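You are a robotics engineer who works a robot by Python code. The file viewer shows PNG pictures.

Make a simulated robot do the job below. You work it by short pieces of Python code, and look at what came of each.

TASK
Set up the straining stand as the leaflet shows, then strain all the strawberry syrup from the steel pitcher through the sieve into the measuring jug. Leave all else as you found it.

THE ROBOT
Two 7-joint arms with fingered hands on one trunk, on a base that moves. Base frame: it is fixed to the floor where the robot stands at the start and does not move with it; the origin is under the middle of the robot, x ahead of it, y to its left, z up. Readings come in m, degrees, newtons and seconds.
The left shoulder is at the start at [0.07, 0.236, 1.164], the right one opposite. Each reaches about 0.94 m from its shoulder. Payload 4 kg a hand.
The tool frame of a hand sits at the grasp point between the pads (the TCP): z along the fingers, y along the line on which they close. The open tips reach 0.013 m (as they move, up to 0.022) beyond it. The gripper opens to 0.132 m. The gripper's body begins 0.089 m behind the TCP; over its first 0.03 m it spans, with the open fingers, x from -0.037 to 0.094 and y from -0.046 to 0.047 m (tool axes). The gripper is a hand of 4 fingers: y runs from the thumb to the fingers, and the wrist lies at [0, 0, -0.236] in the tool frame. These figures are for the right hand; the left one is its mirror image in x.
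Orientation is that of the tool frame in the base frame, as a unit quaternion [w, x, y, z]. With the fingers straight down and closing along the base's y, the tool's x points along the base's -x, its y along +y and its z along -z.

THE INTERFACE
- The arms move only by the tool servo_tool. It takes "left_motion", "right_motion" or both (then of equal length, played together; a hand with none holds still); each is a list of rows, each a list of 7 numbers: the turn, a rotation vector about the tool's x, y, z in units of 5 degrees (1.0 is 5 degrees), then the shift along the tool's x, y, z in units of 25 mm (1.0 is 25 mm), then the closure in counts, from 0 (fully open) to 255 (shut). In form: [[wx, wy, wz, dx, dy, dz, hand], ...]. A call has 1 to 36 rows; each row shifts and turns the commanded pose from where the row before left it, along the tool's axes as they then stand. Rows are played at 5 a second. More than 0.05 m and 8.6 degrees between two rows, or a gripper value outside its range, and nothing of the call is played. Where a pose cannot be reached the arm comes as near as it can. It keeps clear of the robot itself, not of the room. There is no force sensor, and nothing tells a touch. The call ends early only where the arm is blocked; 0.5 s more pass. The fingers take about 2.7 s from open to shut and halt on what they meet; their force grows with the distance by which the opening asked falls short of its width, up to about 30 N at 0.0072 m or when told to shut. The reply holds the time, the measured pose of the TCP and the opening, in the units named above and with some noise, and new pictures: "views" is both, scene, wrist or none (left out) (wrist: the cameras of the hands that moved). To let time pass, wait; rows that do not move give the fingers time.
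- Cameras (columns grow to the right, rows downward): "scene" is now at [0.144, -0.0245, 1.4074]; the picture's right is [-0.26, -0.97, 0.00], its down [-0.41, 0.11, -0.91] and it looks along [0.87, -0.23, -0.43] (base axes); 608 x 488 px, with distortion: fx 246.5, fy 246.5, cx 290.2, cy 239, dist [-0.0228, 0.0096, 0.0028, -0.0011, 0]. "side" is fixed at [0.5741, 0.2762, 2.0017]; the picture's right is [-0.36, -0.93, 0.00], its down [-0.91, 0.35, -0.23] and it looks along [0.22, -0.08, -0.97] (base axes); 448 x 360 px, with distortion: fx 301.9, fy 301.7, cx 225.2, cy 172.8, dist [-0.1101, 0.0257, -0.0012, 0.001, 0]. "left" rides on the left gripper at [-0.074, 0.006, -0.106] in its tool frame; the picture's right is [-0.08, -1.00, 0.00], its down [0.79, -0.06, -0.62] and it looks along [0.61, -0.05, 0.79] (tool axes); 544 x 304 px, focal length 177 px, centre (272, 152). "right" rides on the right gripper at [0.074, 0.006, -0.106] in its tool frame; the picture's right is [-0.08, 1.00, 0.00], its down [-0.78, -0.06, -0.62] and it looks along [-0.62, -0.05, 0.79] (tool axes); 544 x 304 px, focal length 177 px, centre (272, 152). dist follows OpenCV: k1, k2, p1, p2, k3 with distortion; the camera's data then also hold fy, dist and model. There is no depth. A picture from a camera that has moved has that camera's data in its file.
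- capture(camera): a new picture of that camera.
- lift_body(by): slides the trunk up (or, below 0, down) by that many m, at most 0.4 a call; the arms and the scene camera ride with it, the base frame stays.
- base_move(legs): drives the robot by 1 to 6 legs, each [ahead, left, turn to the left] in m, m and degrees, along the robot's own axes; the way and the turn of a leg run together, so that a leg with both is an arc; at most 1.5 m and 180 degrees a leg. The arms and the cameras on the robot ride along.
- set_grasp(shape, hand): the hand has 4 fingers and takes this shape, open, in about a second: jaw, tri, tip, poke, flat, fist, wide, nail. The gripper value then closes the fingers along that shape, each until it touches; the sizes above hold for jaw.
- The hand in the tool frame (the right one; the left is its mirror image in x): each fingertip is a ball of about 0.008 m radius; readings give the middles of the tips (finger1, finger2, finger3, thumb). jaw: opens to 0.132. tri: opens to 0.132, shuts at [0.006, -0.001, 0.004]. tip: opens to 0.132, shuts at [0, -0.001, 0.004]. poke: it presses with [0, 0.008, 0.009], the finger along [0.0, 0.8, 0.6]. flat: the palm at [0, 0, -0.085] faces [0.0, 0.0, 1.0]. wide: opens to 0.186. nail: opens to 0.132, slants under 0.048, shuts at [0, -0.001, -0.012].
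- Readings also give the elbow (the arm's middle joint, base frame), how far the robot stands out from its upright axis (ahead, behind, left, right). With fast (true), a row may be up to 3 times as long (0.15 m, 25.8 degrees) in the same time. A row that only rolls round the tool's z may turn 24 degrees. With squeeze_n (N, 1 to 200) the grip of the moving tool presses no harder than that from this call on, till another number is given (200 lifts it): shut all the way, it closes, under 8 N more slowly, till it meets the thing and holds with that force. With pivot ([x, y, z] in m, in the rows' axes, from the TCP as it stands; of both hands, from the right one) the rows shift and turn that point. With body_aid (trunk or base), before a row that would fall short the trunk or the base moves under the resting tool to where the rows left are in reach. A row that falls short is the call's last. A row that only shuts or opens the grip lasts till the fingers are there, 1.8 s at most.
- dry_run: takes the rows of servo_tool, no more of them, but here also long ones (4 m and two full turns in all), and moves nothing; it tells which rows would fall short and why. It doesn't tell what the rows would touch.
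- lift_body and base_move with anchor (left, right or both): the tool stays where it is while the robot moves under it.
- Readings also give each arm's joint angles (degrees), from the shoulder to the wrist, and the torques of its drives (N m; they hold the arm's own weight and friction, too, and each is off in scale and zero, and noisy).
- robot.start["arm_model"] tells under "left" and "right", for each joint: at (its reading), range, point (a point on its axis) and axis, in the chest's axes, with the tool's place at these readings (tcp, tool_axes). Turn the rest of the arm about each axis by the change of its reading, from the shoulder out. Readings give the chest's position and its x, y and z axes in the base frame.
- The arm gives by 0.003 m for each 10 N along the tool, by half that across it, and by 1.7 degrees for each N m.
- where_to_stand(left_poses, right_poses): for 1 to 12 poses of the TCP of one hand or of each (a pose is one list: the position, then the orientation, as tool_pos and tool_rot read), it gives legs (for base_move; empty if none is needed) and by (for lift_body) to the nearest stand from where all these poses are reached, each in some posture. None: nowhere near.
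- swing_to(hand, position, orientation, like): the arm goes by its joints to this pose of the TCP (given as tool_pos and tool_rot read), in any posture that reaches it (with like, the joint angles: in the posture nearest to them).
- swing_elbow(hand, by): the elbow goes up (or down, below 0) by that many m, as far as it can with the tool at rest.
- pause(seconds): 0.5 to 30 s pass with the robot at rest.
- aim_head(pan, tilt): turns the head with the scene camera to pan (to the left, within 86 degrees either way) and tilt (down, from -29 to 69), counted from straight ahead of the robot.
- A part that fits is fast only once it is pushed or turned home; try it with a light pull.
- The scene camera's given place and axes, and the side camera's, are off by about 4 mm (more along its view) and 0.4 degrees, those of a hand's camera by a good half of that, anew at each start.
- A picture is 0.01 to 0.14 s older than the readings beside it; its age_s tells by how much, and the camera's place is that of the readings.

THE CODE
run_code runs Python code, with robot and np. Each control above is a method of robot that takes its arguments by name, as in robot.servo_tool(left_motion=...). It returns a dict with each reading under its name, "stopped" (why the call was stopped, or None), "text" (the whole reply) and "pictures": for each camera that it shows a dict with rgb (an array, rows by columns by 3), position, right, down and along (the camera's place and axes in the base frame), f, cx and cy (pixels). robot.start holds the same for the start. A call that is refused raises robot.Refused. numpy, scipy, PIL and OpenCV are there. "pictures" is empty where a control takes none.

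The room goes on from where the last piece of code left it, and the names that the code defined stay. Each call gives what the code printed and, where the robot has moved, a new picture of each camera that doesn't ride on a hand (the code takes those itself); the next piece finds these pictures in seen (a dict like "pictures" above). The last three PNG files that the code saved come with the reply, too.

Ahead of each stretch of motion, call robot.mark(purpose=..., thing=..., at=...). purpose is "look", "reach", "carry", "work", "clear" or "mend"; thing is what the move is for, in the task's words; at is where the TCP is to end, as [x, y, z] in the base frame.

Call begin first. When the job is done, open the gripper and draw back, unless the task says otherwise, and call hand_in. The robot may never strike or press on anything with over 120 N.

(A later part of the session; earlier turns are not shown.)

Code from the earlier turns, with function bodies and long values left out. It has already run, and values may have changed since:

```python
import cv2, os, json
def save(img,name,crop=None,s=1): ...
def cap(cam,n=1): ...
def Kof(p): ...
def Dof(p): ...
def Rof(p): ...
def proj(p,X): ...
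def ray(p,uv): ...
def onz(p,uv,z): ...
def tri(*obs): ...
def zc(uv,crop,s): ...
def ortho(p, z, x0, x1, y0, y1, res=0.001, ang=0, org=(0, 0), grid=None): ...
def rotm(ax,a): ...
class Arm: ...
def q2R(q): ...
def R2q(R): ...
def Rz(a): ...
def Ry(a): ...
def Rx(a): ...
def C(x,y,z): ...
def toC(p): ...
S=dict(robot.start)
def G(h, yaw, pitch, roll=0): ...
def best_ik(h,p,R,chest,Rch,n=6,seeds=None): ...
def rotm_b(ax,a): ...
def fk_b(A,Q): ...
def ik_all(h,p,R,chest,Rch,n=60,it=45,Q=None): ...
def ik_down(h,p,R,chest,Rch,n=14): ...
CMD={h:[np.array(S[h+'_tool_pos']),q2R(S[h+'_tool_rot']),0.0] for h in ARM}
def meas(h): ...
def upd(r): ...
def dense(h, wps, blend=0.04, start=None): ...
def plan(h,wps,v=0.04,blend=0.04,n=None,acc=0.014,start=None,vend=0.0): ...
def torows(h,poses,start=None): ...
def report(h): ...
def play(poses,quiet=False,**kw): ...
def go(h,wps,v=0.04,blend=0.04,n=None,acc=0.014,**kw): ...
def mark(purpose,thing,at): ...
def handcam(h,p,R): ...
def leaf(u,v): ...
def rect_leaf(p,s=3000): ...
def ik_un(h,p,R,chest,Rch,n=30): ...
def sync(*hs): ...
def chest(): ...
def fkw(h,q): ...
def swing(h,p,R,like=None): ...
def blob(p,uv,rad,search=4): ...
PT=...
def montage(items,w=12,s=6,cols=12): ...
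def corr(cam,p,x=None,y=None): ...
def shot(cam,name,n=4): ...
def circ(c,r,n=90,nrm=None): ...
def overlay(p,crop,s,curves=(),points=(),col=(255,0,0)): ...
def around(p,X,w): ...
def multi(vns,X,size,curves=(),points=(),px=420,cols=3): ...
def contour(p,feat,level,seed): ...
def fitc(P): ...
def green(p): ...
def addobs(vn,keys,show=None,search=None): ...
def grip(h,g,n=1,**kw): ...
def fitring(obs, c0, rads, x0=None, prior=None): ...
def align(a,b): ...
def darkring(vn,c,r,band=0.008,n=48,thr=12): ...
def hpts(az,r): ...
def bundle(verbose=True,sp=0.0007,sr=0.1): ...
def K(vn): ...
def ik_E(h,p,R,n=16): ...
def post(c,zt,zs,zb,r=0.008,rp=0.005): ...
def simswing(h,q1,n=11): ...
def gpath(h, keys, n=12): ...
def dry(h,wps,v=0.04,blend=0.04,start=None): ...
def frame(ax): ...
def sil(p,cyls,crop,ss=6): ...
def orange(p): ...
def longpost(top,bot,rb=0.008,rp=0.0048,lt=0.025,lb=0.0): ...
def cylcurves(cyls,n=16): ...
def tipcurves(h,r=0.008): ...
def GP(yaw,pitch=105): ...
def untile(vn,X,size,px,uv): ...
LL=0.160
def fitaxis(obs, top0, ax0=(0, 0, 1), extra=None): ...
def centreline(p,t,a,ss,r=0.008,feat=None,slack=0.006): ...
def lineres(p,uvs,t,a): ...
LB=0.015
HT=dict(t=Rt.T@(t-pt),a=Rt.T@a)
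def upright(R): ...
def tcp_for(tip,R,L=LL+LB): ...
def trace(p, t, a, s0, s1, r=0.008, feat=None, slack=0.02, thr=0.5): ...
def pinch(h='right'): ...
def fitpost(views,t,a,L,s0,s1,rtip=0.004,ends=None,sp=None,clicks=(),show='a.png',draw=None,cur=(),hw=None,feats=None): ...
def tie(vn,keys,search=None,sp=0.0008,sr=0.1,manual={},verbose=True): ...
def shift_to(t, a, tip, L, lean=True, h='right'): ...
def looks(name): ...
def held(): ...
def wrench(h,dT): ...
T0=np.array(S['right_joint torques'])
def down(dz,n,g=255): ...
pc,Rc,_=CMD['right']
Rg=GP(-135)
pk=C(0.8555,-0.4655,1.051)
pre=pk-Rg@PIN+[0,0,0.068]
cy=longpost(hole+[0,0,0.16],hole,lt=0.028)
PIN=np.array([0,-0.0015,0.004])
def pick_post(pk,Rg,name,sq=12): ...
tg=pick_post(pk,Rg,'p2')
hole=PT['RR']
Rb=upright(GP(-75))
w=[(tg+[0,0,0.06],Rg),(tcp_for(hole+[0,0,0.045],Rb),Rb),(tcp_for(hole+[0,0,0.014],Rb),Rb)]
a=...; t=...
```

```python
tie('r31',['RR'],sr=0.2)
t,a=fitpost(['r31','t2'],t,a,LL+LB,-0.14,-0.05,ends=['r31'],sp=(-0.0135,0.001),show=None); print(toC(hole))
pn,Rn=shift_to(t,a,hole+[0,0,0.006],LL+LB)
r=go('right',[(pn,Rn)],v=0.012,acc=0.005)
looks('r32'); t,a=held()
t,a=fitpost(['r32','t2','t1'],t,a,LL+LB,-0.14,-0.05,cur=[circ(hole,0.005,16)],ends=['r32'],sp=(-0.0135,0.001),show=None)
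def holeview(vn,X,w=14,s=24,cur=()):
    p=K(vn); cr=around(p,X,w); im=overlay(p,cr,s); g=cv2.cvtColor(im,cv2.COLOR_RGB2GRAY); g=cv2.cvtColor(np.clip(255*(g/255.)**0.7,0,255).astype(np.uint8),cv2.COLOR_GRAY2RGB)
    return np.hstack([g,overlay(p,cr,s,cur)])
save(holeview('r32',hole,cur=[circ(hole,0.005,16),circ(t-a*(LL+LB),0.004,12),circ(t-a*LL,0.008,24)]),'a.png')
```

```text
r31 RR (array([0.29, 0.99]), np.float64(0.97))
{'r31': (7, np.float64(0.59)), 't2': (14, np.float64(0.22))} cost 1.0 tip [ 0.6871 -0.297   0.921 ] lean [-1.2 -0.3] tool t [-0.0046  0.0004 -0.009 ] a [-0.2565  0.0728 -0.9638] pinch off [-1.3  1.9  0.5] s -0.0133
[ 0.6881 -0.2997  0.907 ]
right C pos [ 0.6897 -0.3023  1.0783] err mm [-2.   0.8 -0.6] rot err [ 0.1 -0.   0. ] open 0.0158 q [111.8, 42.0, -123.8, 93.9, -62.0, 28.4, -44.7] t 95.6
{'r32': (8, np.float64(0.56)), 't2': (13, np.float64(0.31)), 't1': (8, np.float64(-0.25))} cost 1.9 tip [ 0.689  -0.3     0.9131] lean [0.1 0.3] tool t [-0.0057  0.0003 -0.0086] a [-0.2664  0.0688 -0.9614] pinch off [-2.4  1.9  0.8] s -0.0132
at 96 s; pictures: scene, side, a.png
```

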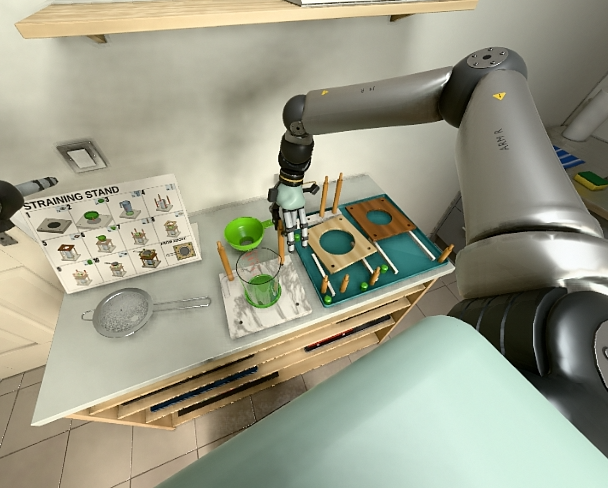

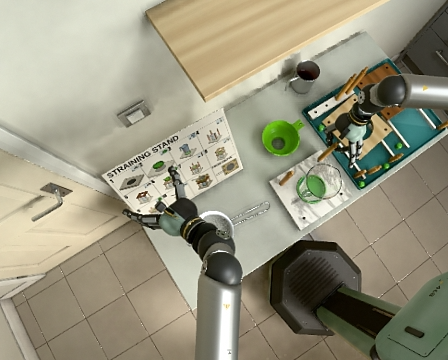

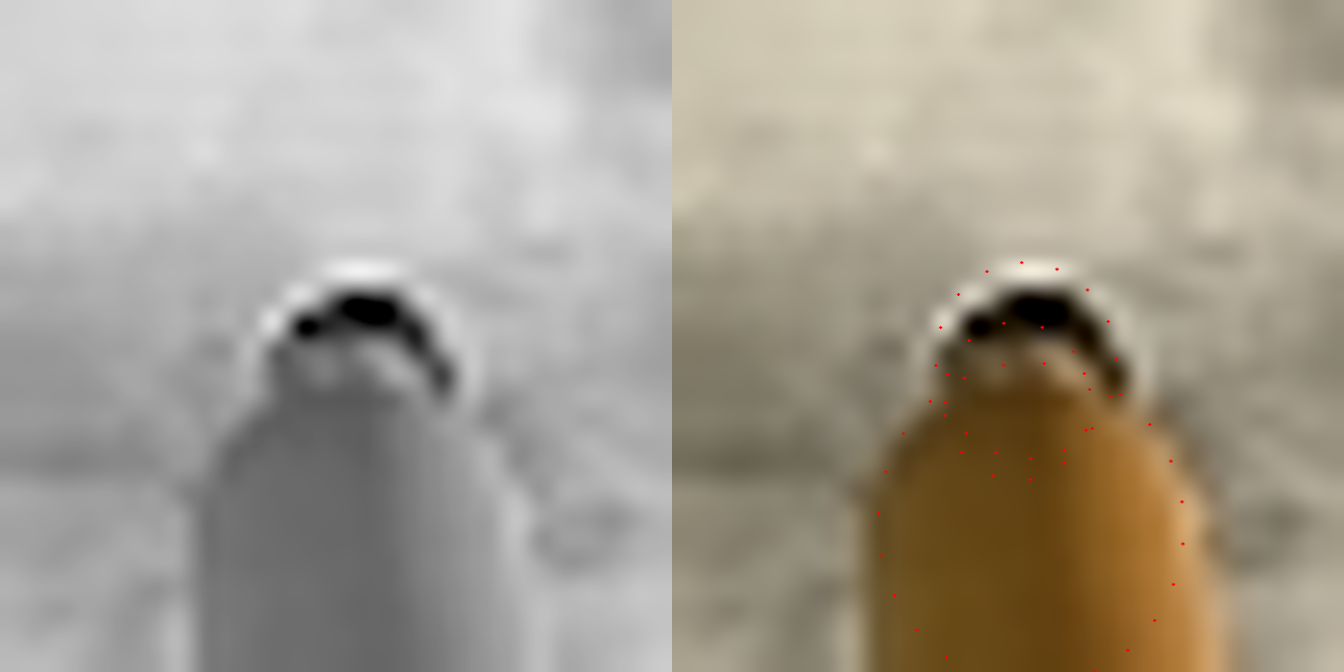

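```python
def insert(d,first,rest,name='long post'):
    global T0
    T0=np.array(S['right_joint torques']); pc,Rc,g=CMD['right']; d=np.array(d,float); d[2]=0
    n=int(np.ceil(first/0.003)); r=play({'right':[(pc+d,Rc,255)]+[(pc+d-[0,0,first*(k+1)/n],Rc,255) for k in range(n)]})
    F=wrench('right',np.array(S['right_joint torques'])-T0); print('force',F,S['right_fingertips'])
    if F[2]<2.0 and rest:
        r=down(rest,int(np.ceil(rest/0.004))); return True
    return False
ok=insert(CMD['right'][1][:,1]*0.001,0.012,0.0115)
looks('r33'); t,a=held()
t,a=fitpost(['r33','t2','t1'],t,a,LL+LB,-0.14,-0.05,cur=[circ(hole,0.008,16)],ends=[],sp=(-0.0135,0.001))
```

```text
right C pos [ 0.6893 -0.3026  1.0674] err mm [-1.4  0.7  0.5] rot err [ 0.1 -0.1  0.2] open 0.0158 q [110.6, 42.1, -123.9, 93.8, -61.2, 27.4, -44.9] t 96.9
force [-0.764   0.0569 -0.0985] [[0.0224, 0.0775, 0.0046], [-0.0001, 0.0125, 0.0038], [-0.023, 0.0785, 0.0031], [0.0004, -0.0174, 0.0028]]
right C pos [ 0.6873 -0.3024  1.0576] err mm [-3.4  0.9  2.2] rot err [ 0.2 -0.3  0. ] open 0.0159 q [109.3, 42.0, -124.0, 93.6, -60.3, 26.5, -45.0] t 97.9
[[0.0224, 0.0775, 0.0046], [-0.0001, 0.0125, 0.0038], [-0.023, 0.0785, 0.0031], [-0.0003, -0.0164, 0.0027]] force [-0.6463  0.32    1.5545]
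{'r33': (9, np.float64(0.65)), 't2': (10, np.float64(0.24)), 't1': (12, np.float64(-0.24))} cost 0.5 tip [ 0.6886 -0.2987  0.8929] lean [-0.4 -0.4] tool t [-0.0051  0.     -0.0093] a [-0.2572  0.0759 -0.9634] pinch off [-1.4  0.9  0.5] s -0.0135
at 98 s; pictures: scene, side, a.png
```

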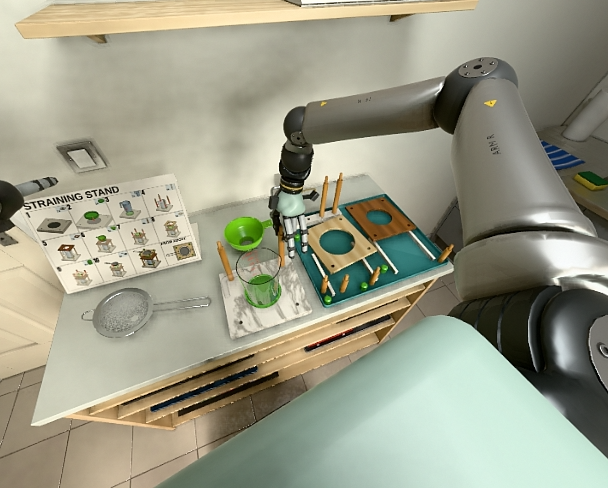

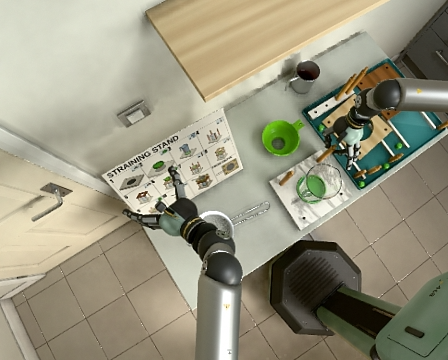

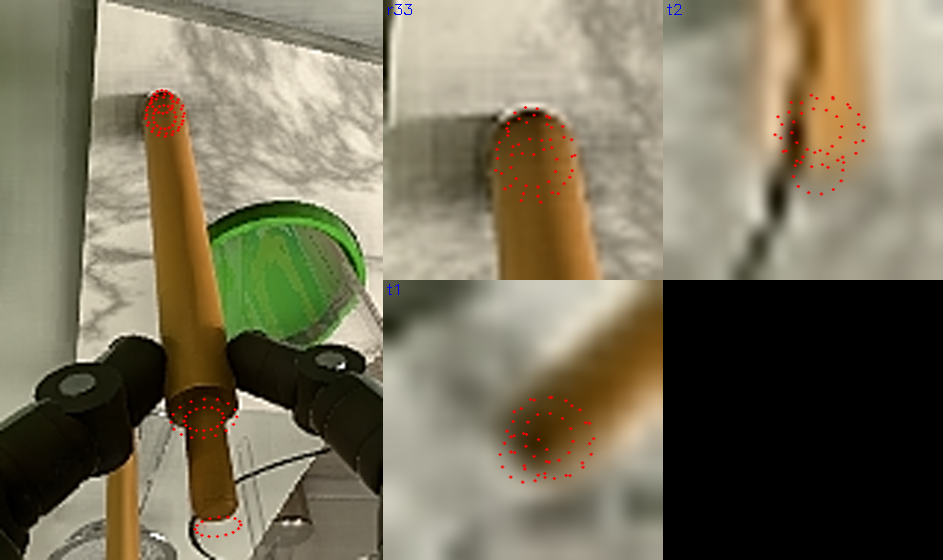

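```python
mark('work','second long post',CMD['right'][0]-[0,0,0.003])
r=down(0.0035,1)
p3=onz(K('r30'),zc((510,137),(0,0),2.4),1.064); p4=onz(K('r30'),zc((256,35),(0,0),2.4),1.092); print(toC(p3),toC(p4),toC(onz(K('r30'),zc((640,232),(0,0),2.4),1.064)))
def release_to(thing,nxt,pre,Rn,via=(),g0=185,g1=180,up=0.07):
    pc,Rc,_=CMD['right']; mark('clear',thing,pc+[0,0,up])
    grip('right',g0,1)
    w=[(pc+[0,0,up+0.02],Rc,g0)]+list(via)+[(pre,Rn,g1)]
    if dry('right',w,blend=0.035):
        mark('reach',nxt,pre); go('right',w,blend=0.035)
Rg=GP(-135); pk=np.r_[p3[:2],1.051]; pre=pk-Rg@PIN+[0,0,0.068]
release_to('second long post','third long post',pre,Rg)
p=shot('right','r34',4)
cy=longpost(pk+[0,0,0.013],C(0.855,-0.522,0.905),lt=0.028)
save(overlay(p,(100,0,544,200),3,cylcurves(cy)+tipcurves('right')),'a.png')
```

```text
right C pos [ 0.6896 -0.3014  1.0555] err mm [-1.2  1.9  3.6] rot err [ 0.1 -0.2  0.1] open 0.0161 q [109.1, 41.9, -124.0, 93.3, -60.1, 26.5, -45.1] t 98.5
[[0.0224, 0.0775, 0.0046], [-0.0001, 0.0125, 0.0038], [-0.023, 0.0785, 0.0031], [0.0005, -0.0163, 0.0021]] force [0.315  0.7166 7.4676]
[ 0.8538 -0.5218  1.064 ] [ 0.8545 -0.5755  1.092 ] [ 0.8549 -0.4659  1.064 ]
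open 0.0369 [[0.0235, 0.1028, -0.0113], [0.0001, 0.0259, 0.0057], [-0.0233, 0.1027, -0.0127], [0.0003, -0.028, 0.0041]] t 100.8
15 rows: every row is in reach
right C pos [ 0.8499 -0.5221  1.1222] err mm [-2.2 -0.4 -0.7] rot err [0.  0.1 0.2] open 0.0382 q [108.9, 43.7, -126.8, 50.6, -66.7, 35.3, -26.1] t 104.8
at 105 s; pictures: scene, side, a.png
```

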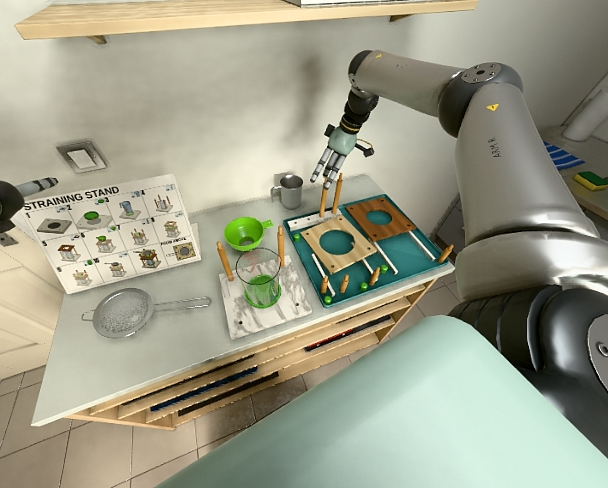

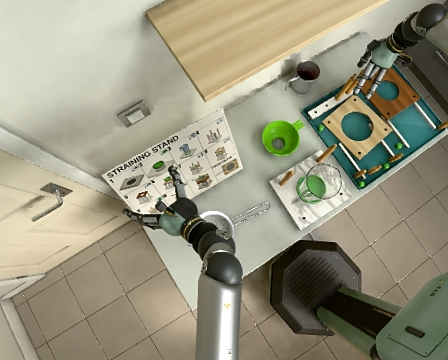

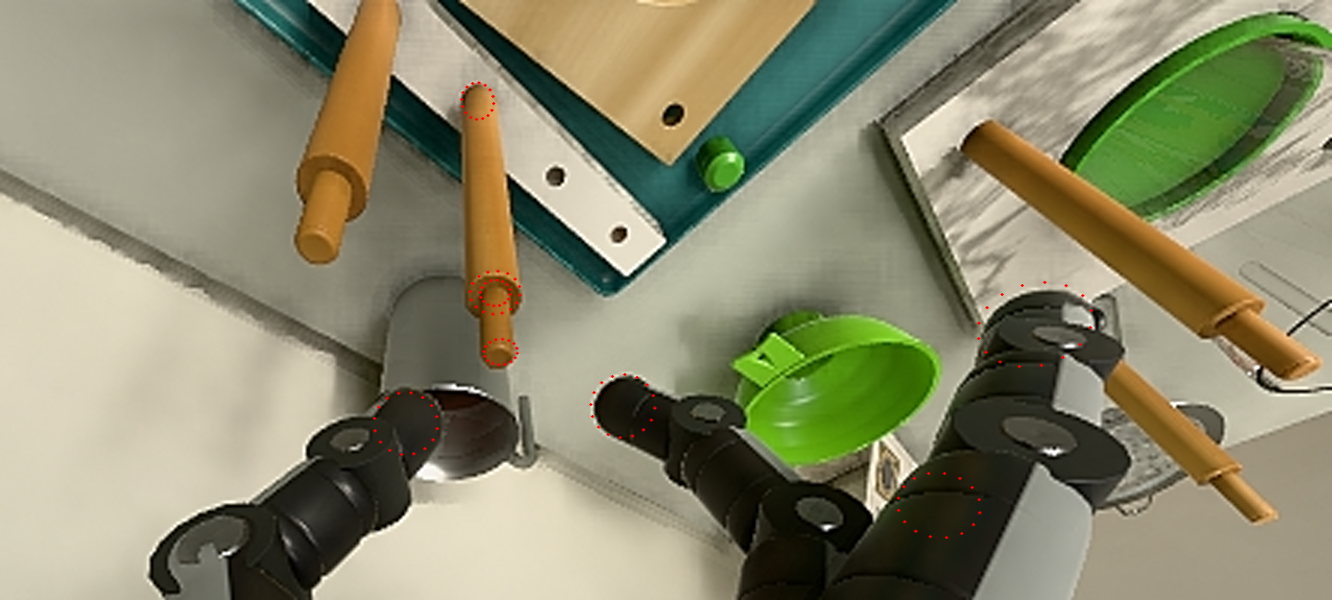

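```python
pk=np.r_[p3[:2],1.051]+C(0.0008,0,0)
p4=onz(K('r34'),zc((332,190),(100,0),3),1.064); print('p4',toC(p4))
tg=pick_post(pk,Rg,'p3')
hole=PT['FL']; Rb=upright(GP(-90)); Rm=upright(GP(-80))
w=[(tg+[0,0,0.07],Rg),(tcp_for(C(0.63,-0.38,1.0),Rm),Rm),(tcp_for(C(0.52,-0.275,0.99),Rm),Rm),(tcp_for(C(0.522,-0.17,0.965),Rb),Rb),(tcp_for(hole+[0,0,0.04],Rb),Rb),(tcp_for(hole+[0,0,0.014],Rb),Rb)]
save(np.hstack([overlay(K(v),(205,15,335,205),3) for v in('p3a','p3b')]),'b.png')
if abs(S['right_opening']-0.015)<0.005 and dry('right',w+[(tcp_for(hole-[0,0,0.02],Rb),Rb)]):
    mark('carry','third long post',tcp_for(hole-[0,0,LB],Rb))
    r=go('right',w,v=0.03,acc=0.008,blend=0.04); print(S['right_fingertips'])
    looks('r35'); tie('r35',['FL'],sr=0.2); t,a=held()
    t,a=fitpost(['r35','t2','t1'],t,a,LL+LB,-0.14,-0.05,cur=[circ(hole,0.005,16)],ends=['r35'],sp=(-0.0133,0.001)); print(toC(hole))
```

```text
p4 [ 0.8563 -0.5757  1.064 ]
right C pos [ 0.8503 -0.5219  1.0549] err mm [-2.6 -0.3 -0. ] rot err [0.  0.1 0.2] open 0.0311 q [101.0, 44.4, -124.3, 50.4, -60.4, 32.4, -24.5] t 106.6
open 0.0137 [[0.0227, 0.0943, -0.0055], [-0.0009, 0.013, 0.0053], [-0.0227, 0.096, -0.0069], [0.0002, -0.0166, 0.0036]] t 108.1
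23 rows: every row is in reach
right C pos [ 0.5374 -0.1258  1.0878] err mm [-2.9  2.   0.8] rot err [-0.  -0.1  0.3] open 0.013 q [110.6, 29.3, -113.1, 123.0, -54.4, 8.3, 10.9] t 114.4
[[0.0229, 0.0794, 0.0016], [-0.0006, 0.0135, 0.0058], [-0.023, 0.088, -0.0002], [0.0002, -0.0166, 0.0036]]
r35 FL (array([ 1.16, -0.11]), np.float64(0.98))
{'r35': (14, np.float64(0.65)), 't2': (9, np.float64(0.11))} cost 1.5 tip [ 0.5437 -0.1209  0.9217] lean [-2.6 -0.3] tool t [-0.0062  0.0019 -0.0073] a [-0.2538  0.0943 -0.9627] pinch off [-2.6  2.2  0.9] s -0.0134
[ 0.5415 -0.1267  0.907 ]
at 114 s; pictures: scene, side, b.png, a.png
```

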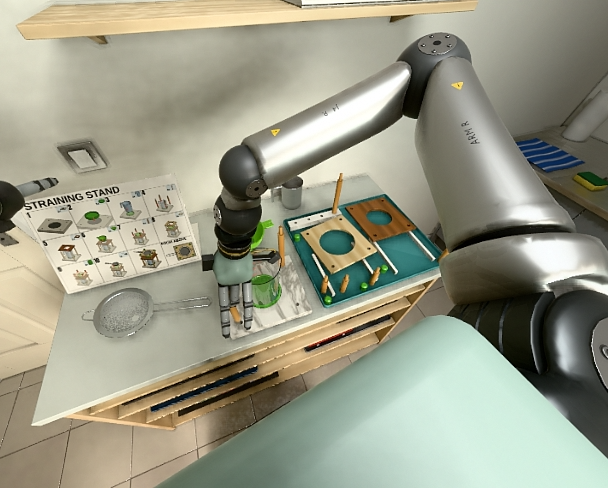

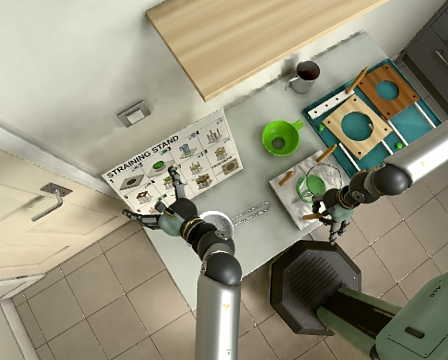

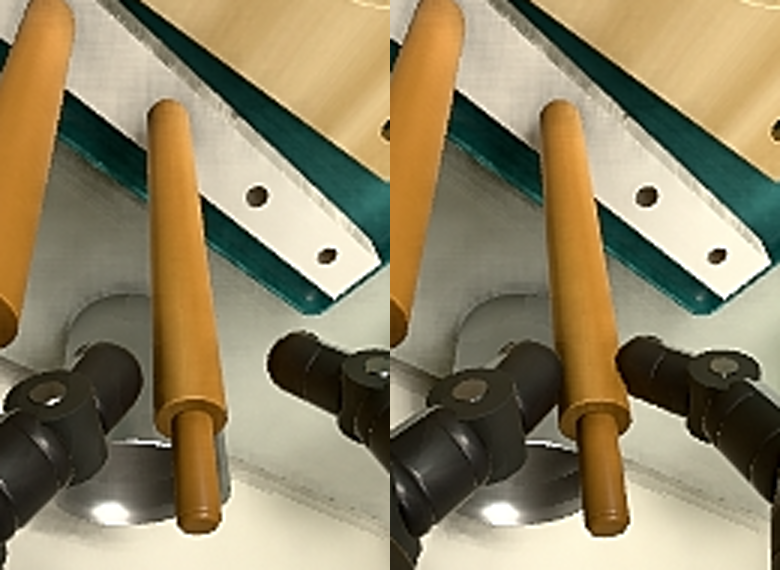

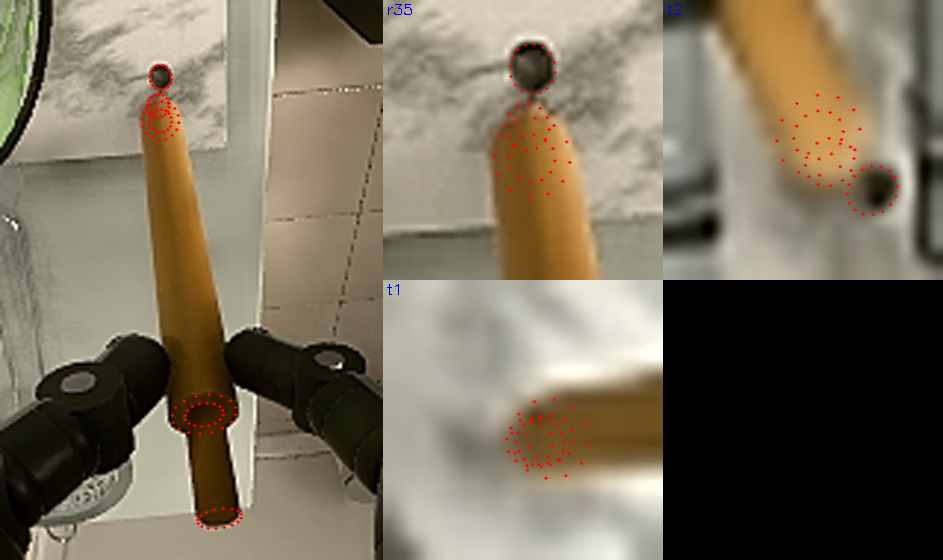

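```python
def stage2(name):
    global t,a
    pn,Rn=shift_to(t,a,hole+[0,0,0.006],LL+LB)
    go('right',[(pn,Rn)],v=0.012,acc=0.005)
    looks(name); t,a=held()
    t,a=fitpost([name,'t2','t1'],t,a,LL+LB,-0.14,-0.05,ends=[name],sp=(-0.0133,0.001),show=None)
    save(holeview(name,hole,14,20,cur=[circ(hole,0.005,16),circ(t-a*(LL+LB),0.004,12),circ(t-a*LL,0.008,24)]),'a.png')
stage2('r36')
```

```text
right C pos [ 0.5439 -0.1333  1.0766] err mm [-1.6 -0.5 -1.7] rot err [-0.2 -0.4 -0.1] open 0.013 q [109.2, 29.9, -114.1, 120.3, -54.3, 10.4, 8.6] t 116.1
{'r36': (14, np.float64(0.63)), 't2': (11, np.float64(0.17))} cost 3.2 tip [ 0.5441 -0.1291  0.9104] lean [-0.2  0.4] tool t [-0.0075  0.001  -0.0071] a [-0.2578  0.0917 -0.9618] pinch off [-3.8  1.3  1.1] s -0.0134
at 116 s; pictures: scene, side, a.png
```

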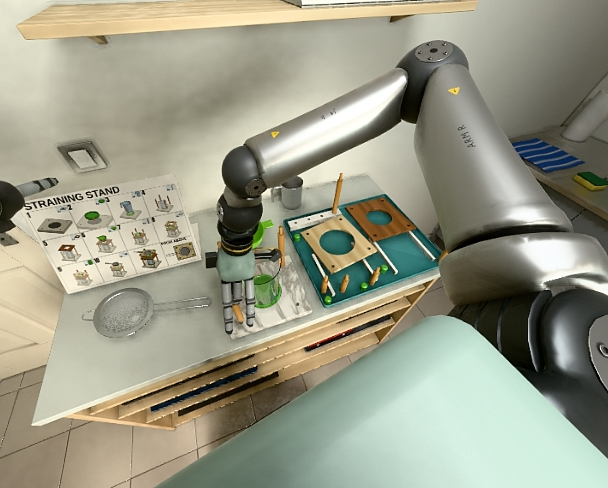

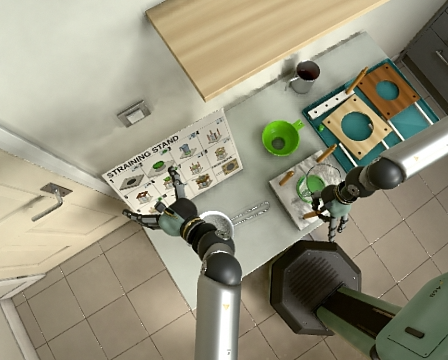

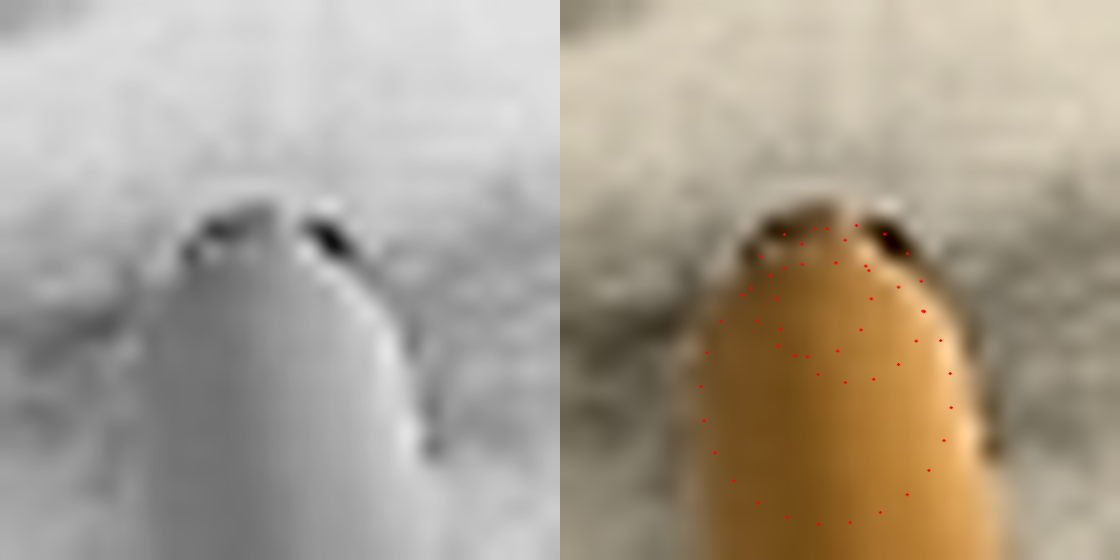

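```python
pc,Rc,_=CMD['right']; d=C(-0.0024,0.0026,0)
play({'right':[(pc+d*0.7,Rc,255)]},quiet=True) if False else None
def insert(d,first,rest):
    global T0
    T0=np.array(S['right_joint torques']); pc,Rc,g=CMD['right']; d=np.array(d,float); d[2]=0
    n=int(np.ceil(first/0.003)); r=play({'right':[(pc+d,Rc,255),(pc+d-[0,0,0.001],Rc,255)]+[(pc+d-[0,0,first*(k+1)/n],Rc,255) for k in range(n)]})
    F=wrench('right',np.array(S['right_joint torques'])-T0); print('force',F,S['right_fingertips'])
    if F[2]<2.0 and rest:
        r=down(rest,int(np.ceil(rest/0.004))); return True
    return False
ok=insert(d,0.010,0.0135)
looks('r37'); t,a=held()
t,a=fitpost(['r37','t2','t1'],t,a,LL+LB,-0.14,-0.05,cur=[circ(hole,0.008,16)],ends=[],sp=(-0.0135,0.001))
```

```text
right C pos [ 0.5423 -0.1284  1.0673] err mm [-0.8  1.8 -1. ] rot err [-0.3 -0.3 -0.1] open 0.013 q [108.0, 29.0, -114.2, 120.0, -53.9, 9.1, 8.7] t 117.7
force [-0.3469  0.0128  0.0811] [[0.0229, 0.0794, 0.0016], [-0.0006, 0.0135, 0.0058], [-0.023, 0.088, -0.0002], [0.0002, -0.0166, 0.0036]]
right C pos [ 0.5417 -0.1288  1.0555] err mm [-1.4  1.4  0.7] rot err [-0.1 -0.3 -0.1] open 0.0135 q [106.6, 28.9, -114.9, 119.5, -53.3, 7.6, 7.9] t 118.9
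[[0.0233, 0.0799, 0.0031], [0.0, 0.0131, 0.005], [-0.0232, 0.0884, -0.0006], [0.0003, -0.0163, 0.0033]] force [-0.2863 -0.9397  4.9815]
{'r37': (12, np.float64(0.61)), 't2': (9, np.float64(0.26))} cost 0.7 tip [ 0.5409 -0.1255  0.8898] lean [-0.  -0.5] tool t [-0.0039  0.0017 -0.0085] a [-0.2431  0.0902 -0.9658] pinch off [-0.8  2.   0.4] s -0.0135
at 119 s; pictures: scene, side, a.png
```

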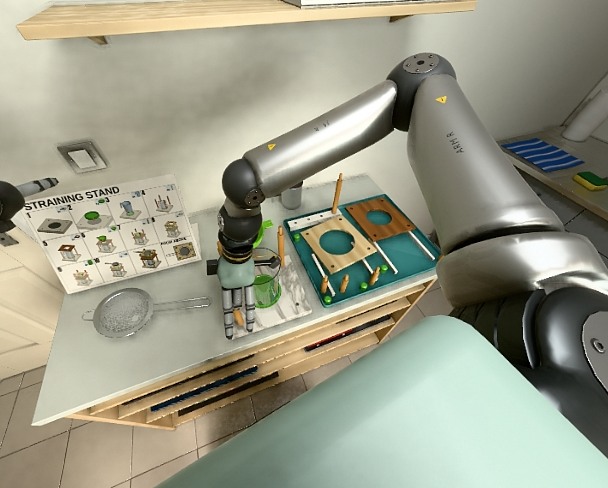

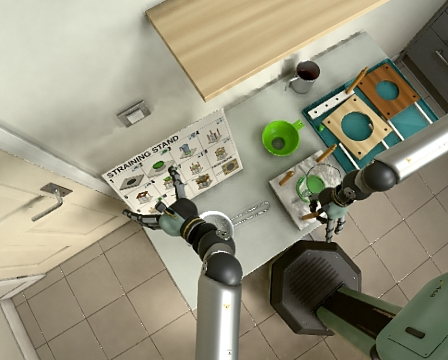

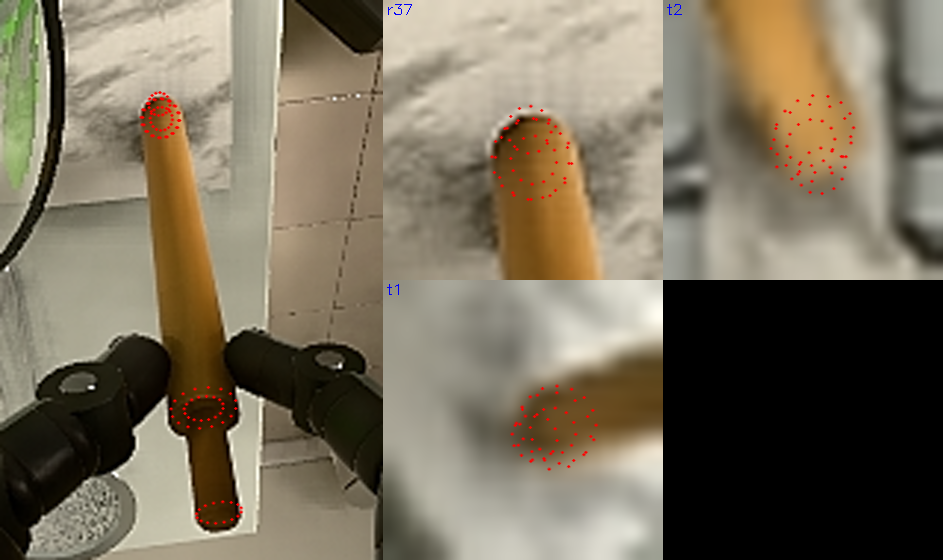

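```python
Rg=GP(-135); pk=np.r_[p4[:2],1.051]; pre=pk-Rg@PIN+[0,0,0.068]
release_to('third long post','fourth long post',pre,Rg,via=[(C(0.78,-0.48,1.145),GP(-125),185)])
p=shot('right','r38',4)
cy=longpost(pk+[0,0,0.013],C(0.855,-0.577,0.905),lt=0.028)
save(overlay(p,(100,0,544,200),2.5,cylcurves(cy)+tipcurves('right')),'a.png')
```

```text
open 0.0369 [[0.0229, 0.1016, -0.0118], [-0.0008, 0.0256, 0.0048], [-0.0224, 0.0965, -0.007], [0.0002, -0.0285, 0.0026]] t 120.6
20 rows: every row is in reach
right C pos [ 0.8524 -0.5748  1.1217] err mm [-2.3  0.8 -1.2] rot err [ 0.1 -0.4  0.2] open 0.0383 q [107.4, 42.1, -133.5, 39.8, -65.7, 44.0, -33.5] t 125.8
at 126 s; pictures: scene, side, a.png
```

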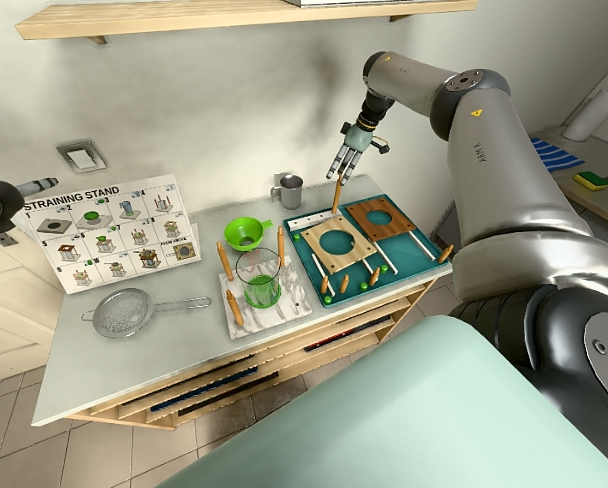

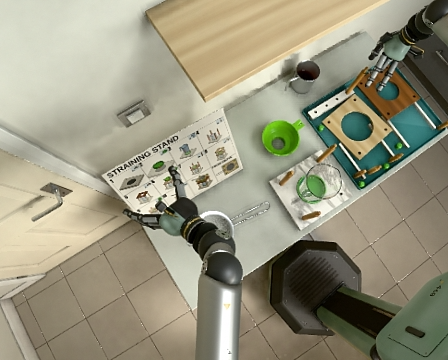

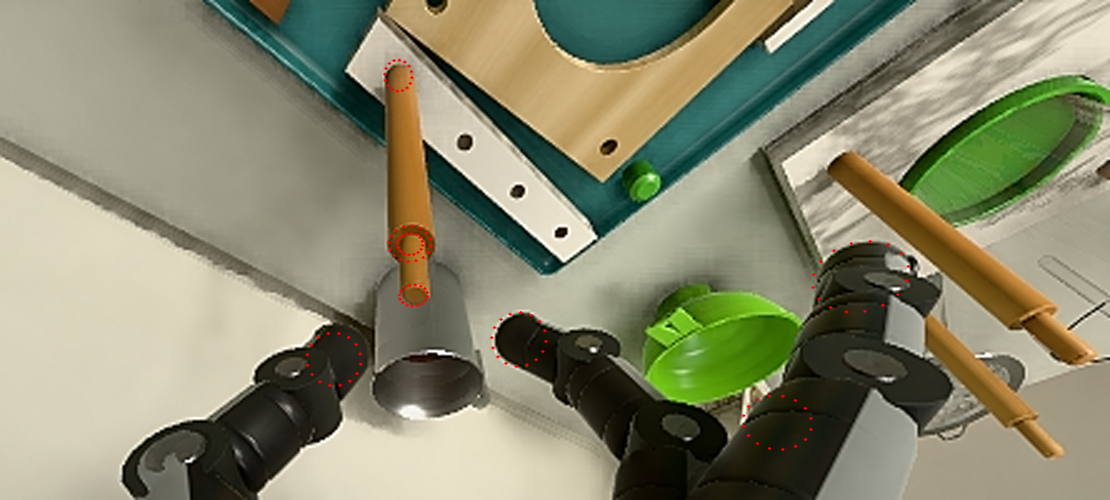

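```python
tg=pick_post(pk,Rg,'p4')
hole=PT['FR']; Rb=upright(GP(-70)); Rm=upright(GP(-85))
w=[(tg+[0,0,0.07],Rg),(tcp_for(C(0.63,-0.375,0.99),Rm),Rm),(tcp_for(hole+[0,0,0.05],Rb),Rb),(tcp_for(hole+[0,0,0.014],Rb),Rb)]
if abs(S['right_opening']-0.015)<0.005 and dry('right',w+[(tcp_for(hole-[0,0,0.02],Rb),Rb)]):
    mark('carry','fourth long post',tcp_for(hole-[0,0,LB],Rb))
    r=go('right',w,v=0.03,acc=0.008,blend=0.04); print(S['right_fingertips'])
    looks('r39'); tie('r39',['FR'],sr=0.2); t,a=held()
    t,a=fitpost(['r39','t2','t1'],t,a,LL+LB,-0.14,-0.05,cur=[circ(hole,0.005,16)],ends=['r39'],sp=(-0.0133,0.001)); print(toC(hole))
```

```text
right C pos [ 0.8529 -0.5762  1.0544] err mm [-1.7 -0.7 -0.5] rot err [ 0.1 -0.4  0.2] open 0.0304 q [99.3, 42.9, -129.7, 39.1, -59.4, 41.1, -31.4] t 127.5
open 0.0132 [[0.0233, 0.0963, -0.0058], [-0.0003, 0.015, 0.0057], [-0.0243, 0.0908, -0.0018], [0.0004, -0.0152, 0.0032]] t 129.0
18 rows: every row is in reach
right C pos [ 0.5349 -0.2968  1.0868] err mm [-2.5  1.4 -0.1] rot err [ 0.2 -0.1 -0.2] open 0.013 q [114.7, 57.0, -118.5, 128.6, -64.6, 16.0, -31.2] t 134.8
[[0.0232, 0.0771, 0.0028], [-0.0003, 0.015, 0.0057], [-0.0235, 0.0783, 0.0024], [0.0004, -0.0152, 0.0032]]
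r39 FR (array([0.14, 0.63]), np.float64(0.99))
{'r39': (10, np.float64(0.56)), 't2': (14, np.float64(0.06)), 't1': (12, np.float64(-0.26))} cost 1.9 tip [ 0.5362 -0.2938  0.921 ] lean [-1.3 -0.7] tool t [-0.0041  0.0026 -0.0083] a [-0.2589  0.0727 -0.9632] pinch off [-0.7  1.7  0.3] s -0.0135
[ 0.5382 -0.2968  0.907 ]
at 135 s; pictures: scene, side, a.png
```

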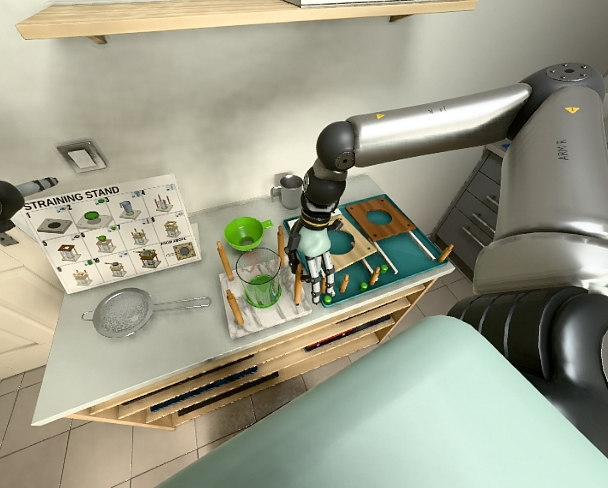

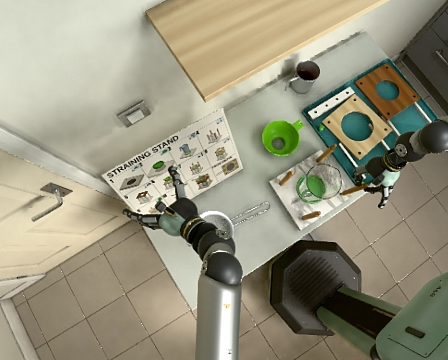

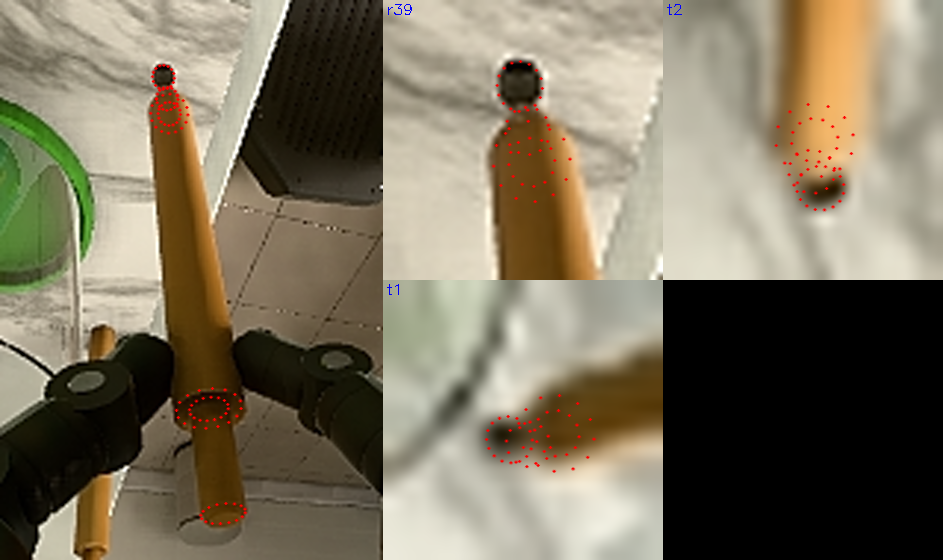

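```python
stage2('r40')
```

```text
right C pos [ 0.5411 -0.2987  1.0778] err mm [-2.   0.6 -1.1] rot err [-0.1 -0.4 -0.2] open 0.013 q [113.5, 55.3, -119.0, 126.2, -64.6, 16.4, -32.1] t 135.6
{'r40': (11, np.float64(0.61)), 't2': (14, np.float64(0.07)), 't1': (7, np.float64(-0.26))} cost 7.4 tip [ 0.5377 -0.2968  0.9119] lean [ 0.1 -0.1] tool t [-0.0049  0.0029 -0.0079] a [-0.2504  0.0684 -0.9657] pinch off [-1.6  2.1  0.6] s -0.0134
at 136 s; pictures: scene, side, a.png
```

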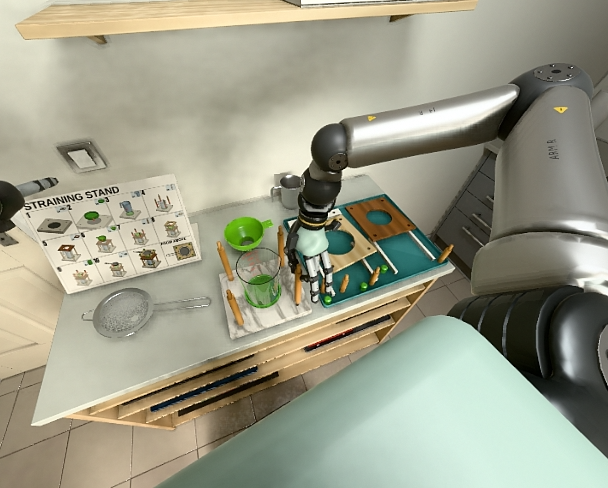

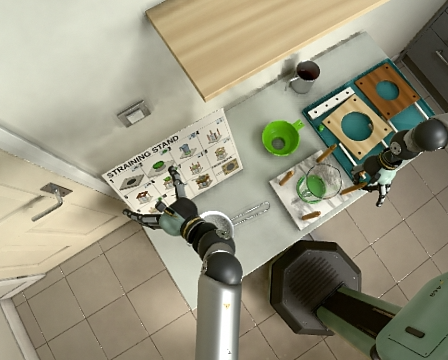

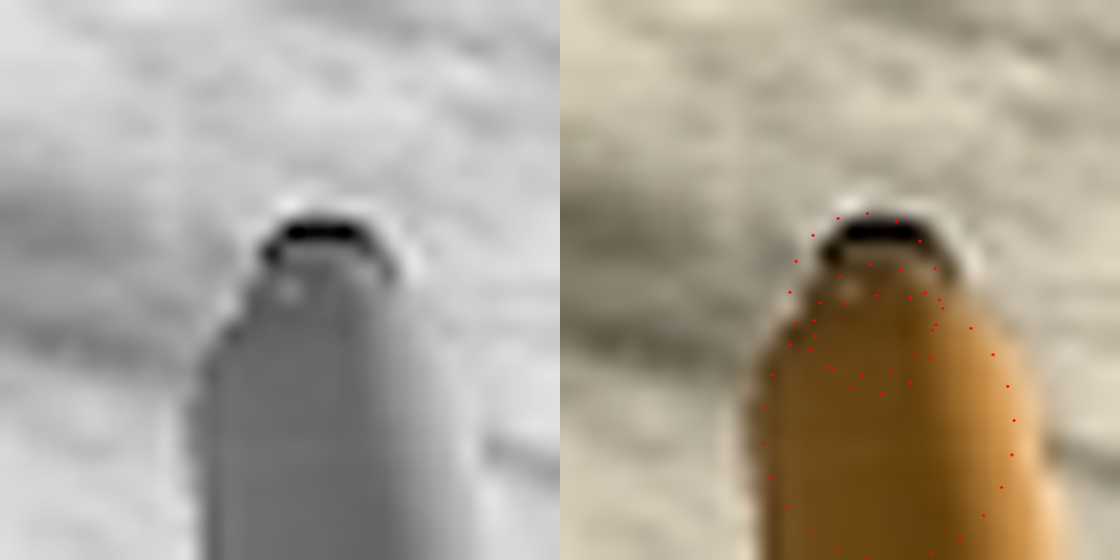

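```python
ok=insert(CMD['right'][1][:,1]*0.0003,0.011,0.0145)
looks('r41'); t,a=held()
t,a=fitpost(['r41','t2','t1'],t,a,LL+LB,-0.14,-0.05,cur=[circ(hole,0.008,16)],ends=[],sp=(-0.0135,0.001),show=None)
def board(keys):
    # centre of the top face and axes (long, short, up); keys run round the board, first side long
    Q=np.array([PT[k] for k in keys]); u=(Q[0]-Q[1]+Q[3]-Q[2]); v=(Q[1]-Q[2]+Q[0]-Q[3]); u/=np.linalg.norm(u); n=np.cross(u,v); n/=np.linalg.norm(n)
    if n[2]<0: n=-n
    return Q.mean(0),np.c_[u,np.cross(n,u),n]
def boardcurves(c,B,rh,lx=0.105,ly=0.095,th=0.012):
    e=np.linspace(-1,1,15)[:,None]; out=[circ(c,rh,48,B),circ(c-B[:,2]*th,rh,48,B)]
    for dz in(0,-th):
        for s_ in(-1,1): out+=[c+B[:,2]*dz+s_*lx*B[:,0]+e*ly*B[:,1],c+B[:,2]*dz+s_*ly*B[:,1]+e*lx*B[:,0]]
    for i in(-1,1):
        for j in(-1,1): out.append(circ(c+i*0.085*B[:,0]+j*0.075*B[:,1],0.0058,12,B))
    return out
dc,dB=board(['d2','d3','d4','d1']); print(toC(dc),toC(dB.T))
lc,lB=board(['l2','l3','l4','l1']); print(toC(lc),toC(lB.T))
save(overlay(K('r2'),(90,70,370,270),4.6,boardcurves(dc,dB,0.047)+boardcurves(lc,lB,0.064)),'a.png')
```

```text
right C pos [ 0.5419 -0.2961  1.0713] err mm [-0.9  3.3  3.4] rot err [-0.1 -0.6 -0.1] open 0.0134 q [113.3, 54.9, -120.6, 125.7, -63.1, 15.5, -32.5] t 137.0
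force [-0.5457  0.6532  9.8209] [[0.0232, 0.0771, 0.0028], [-0.0003, 0.015, 0.0057], [-0.0235, 0.0783, 0.0024], [0.0001, -0.0138, 0.003]]
{'r41': (12, np.float64(0.51)), 't2': (14, np.float64(0.07)), 't1': (9, np.float64(-0.26))} cost 3.6 tip [ 0.5393 -0.299   0.9057] lean [-0.6  1.4] tool t [-0.0051  0.0042 -0.008 ] a [-0.277   0.0671 -0.9585] pinch off [-1.3  2.6  0.6] s -0.0135
[ 0.7772 -0.7375  0.9025] [[ 0.996   0.     -0.0888]
 [-0.0001  1.     -0.0006]
 [ 0.0888  0.0006  0.996 ]]
[ 0.7205 -0.5212  0.9039] [[ 0.9906  0.1261 -0.0528]
 [-0.1291  0.9899 -0.0582]
 [ 0.0449  0.0645  0.9969]]
at 137 s; pictures: scene, side, a.png
```

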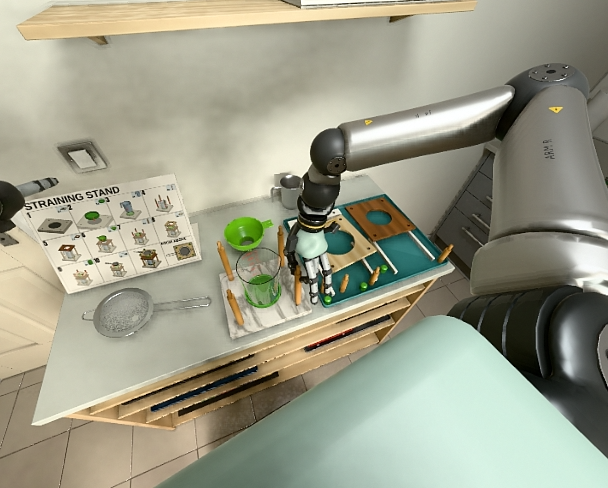

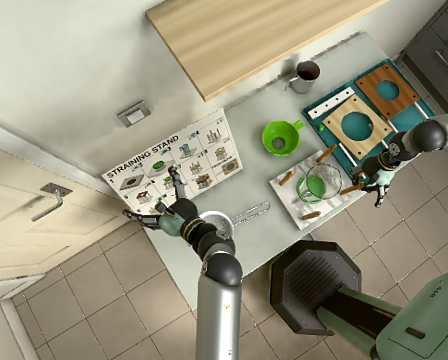

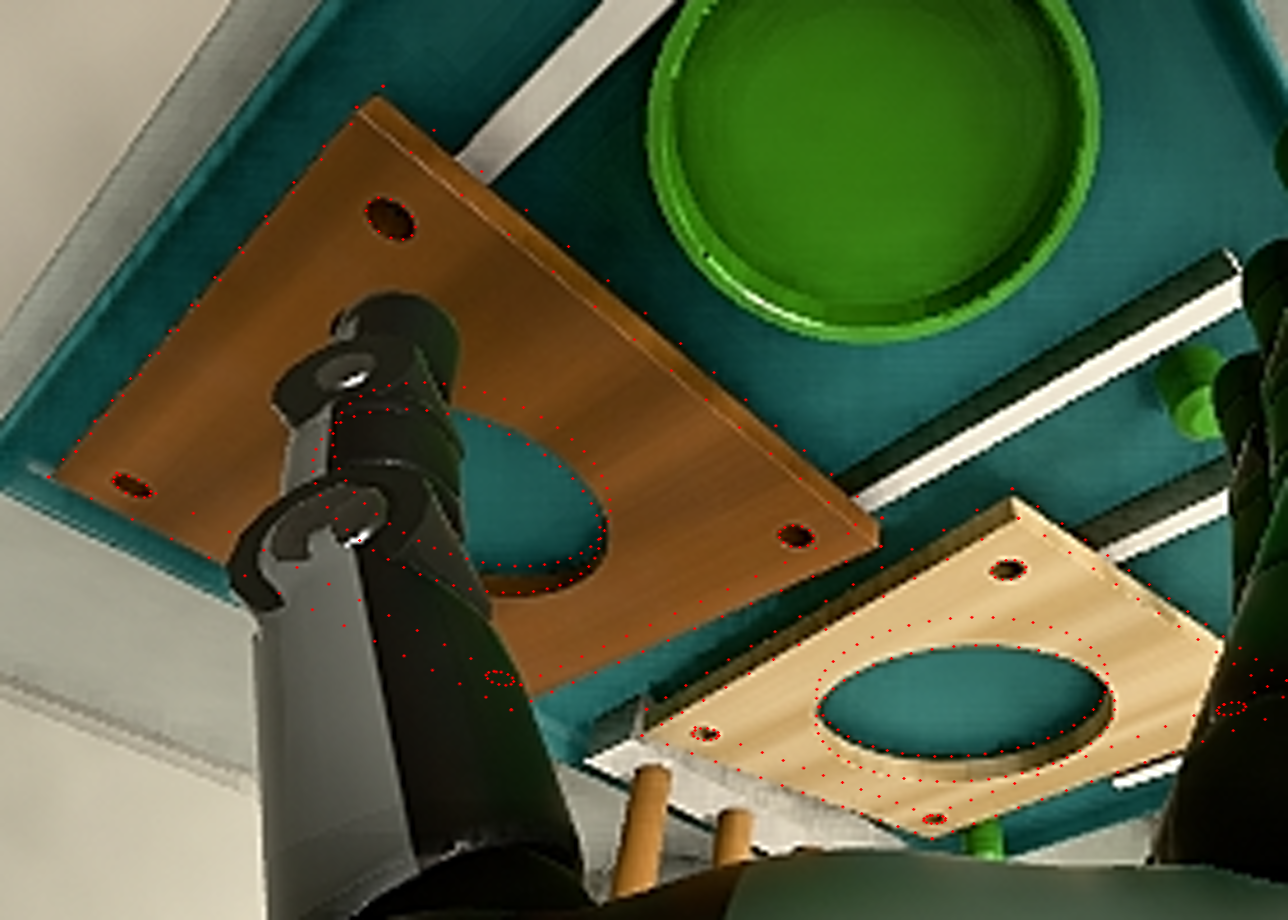

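```python
save(holeview('r41',hole,14,22,cur=[circ(hole,0.005,16),circ(t-a*(LL+LB),0.004,12),circ(t-a*LL,0.008,24)]),'a.png')
# register the base's pattern against the view in which the hole was seen whole
def regshift(v0,v1,X,z,half=0.04,excl=0.018):
    A=ortho(K(v0),z,X[0]-half,X[0]+half,X[1]-half,X[1]+half,0.0004); B=ortho(K(v1),z,X[0]-half,X[0]+half,X[1]-half,X[1]+half,0.0004)
    return A,B
A,B=regshift('r39','r41',hole,hole[2]); A2,B2=regshift('r39','r40',hole,hole[2])
ims=[cv2.resize(x,None,fx=2.2,fy=2.2,interpolation=cv2.INTER_CUBIC) for x in(A,B2,B)]
for im in ims: cv2.drawMarker(im,(220,220),(255,0,0),cv2.MARKER_CROSS,60,1)
save(np.hstack(ims),'b.png')
```

```text
at 137 s; pictures: a.png, b.png
```

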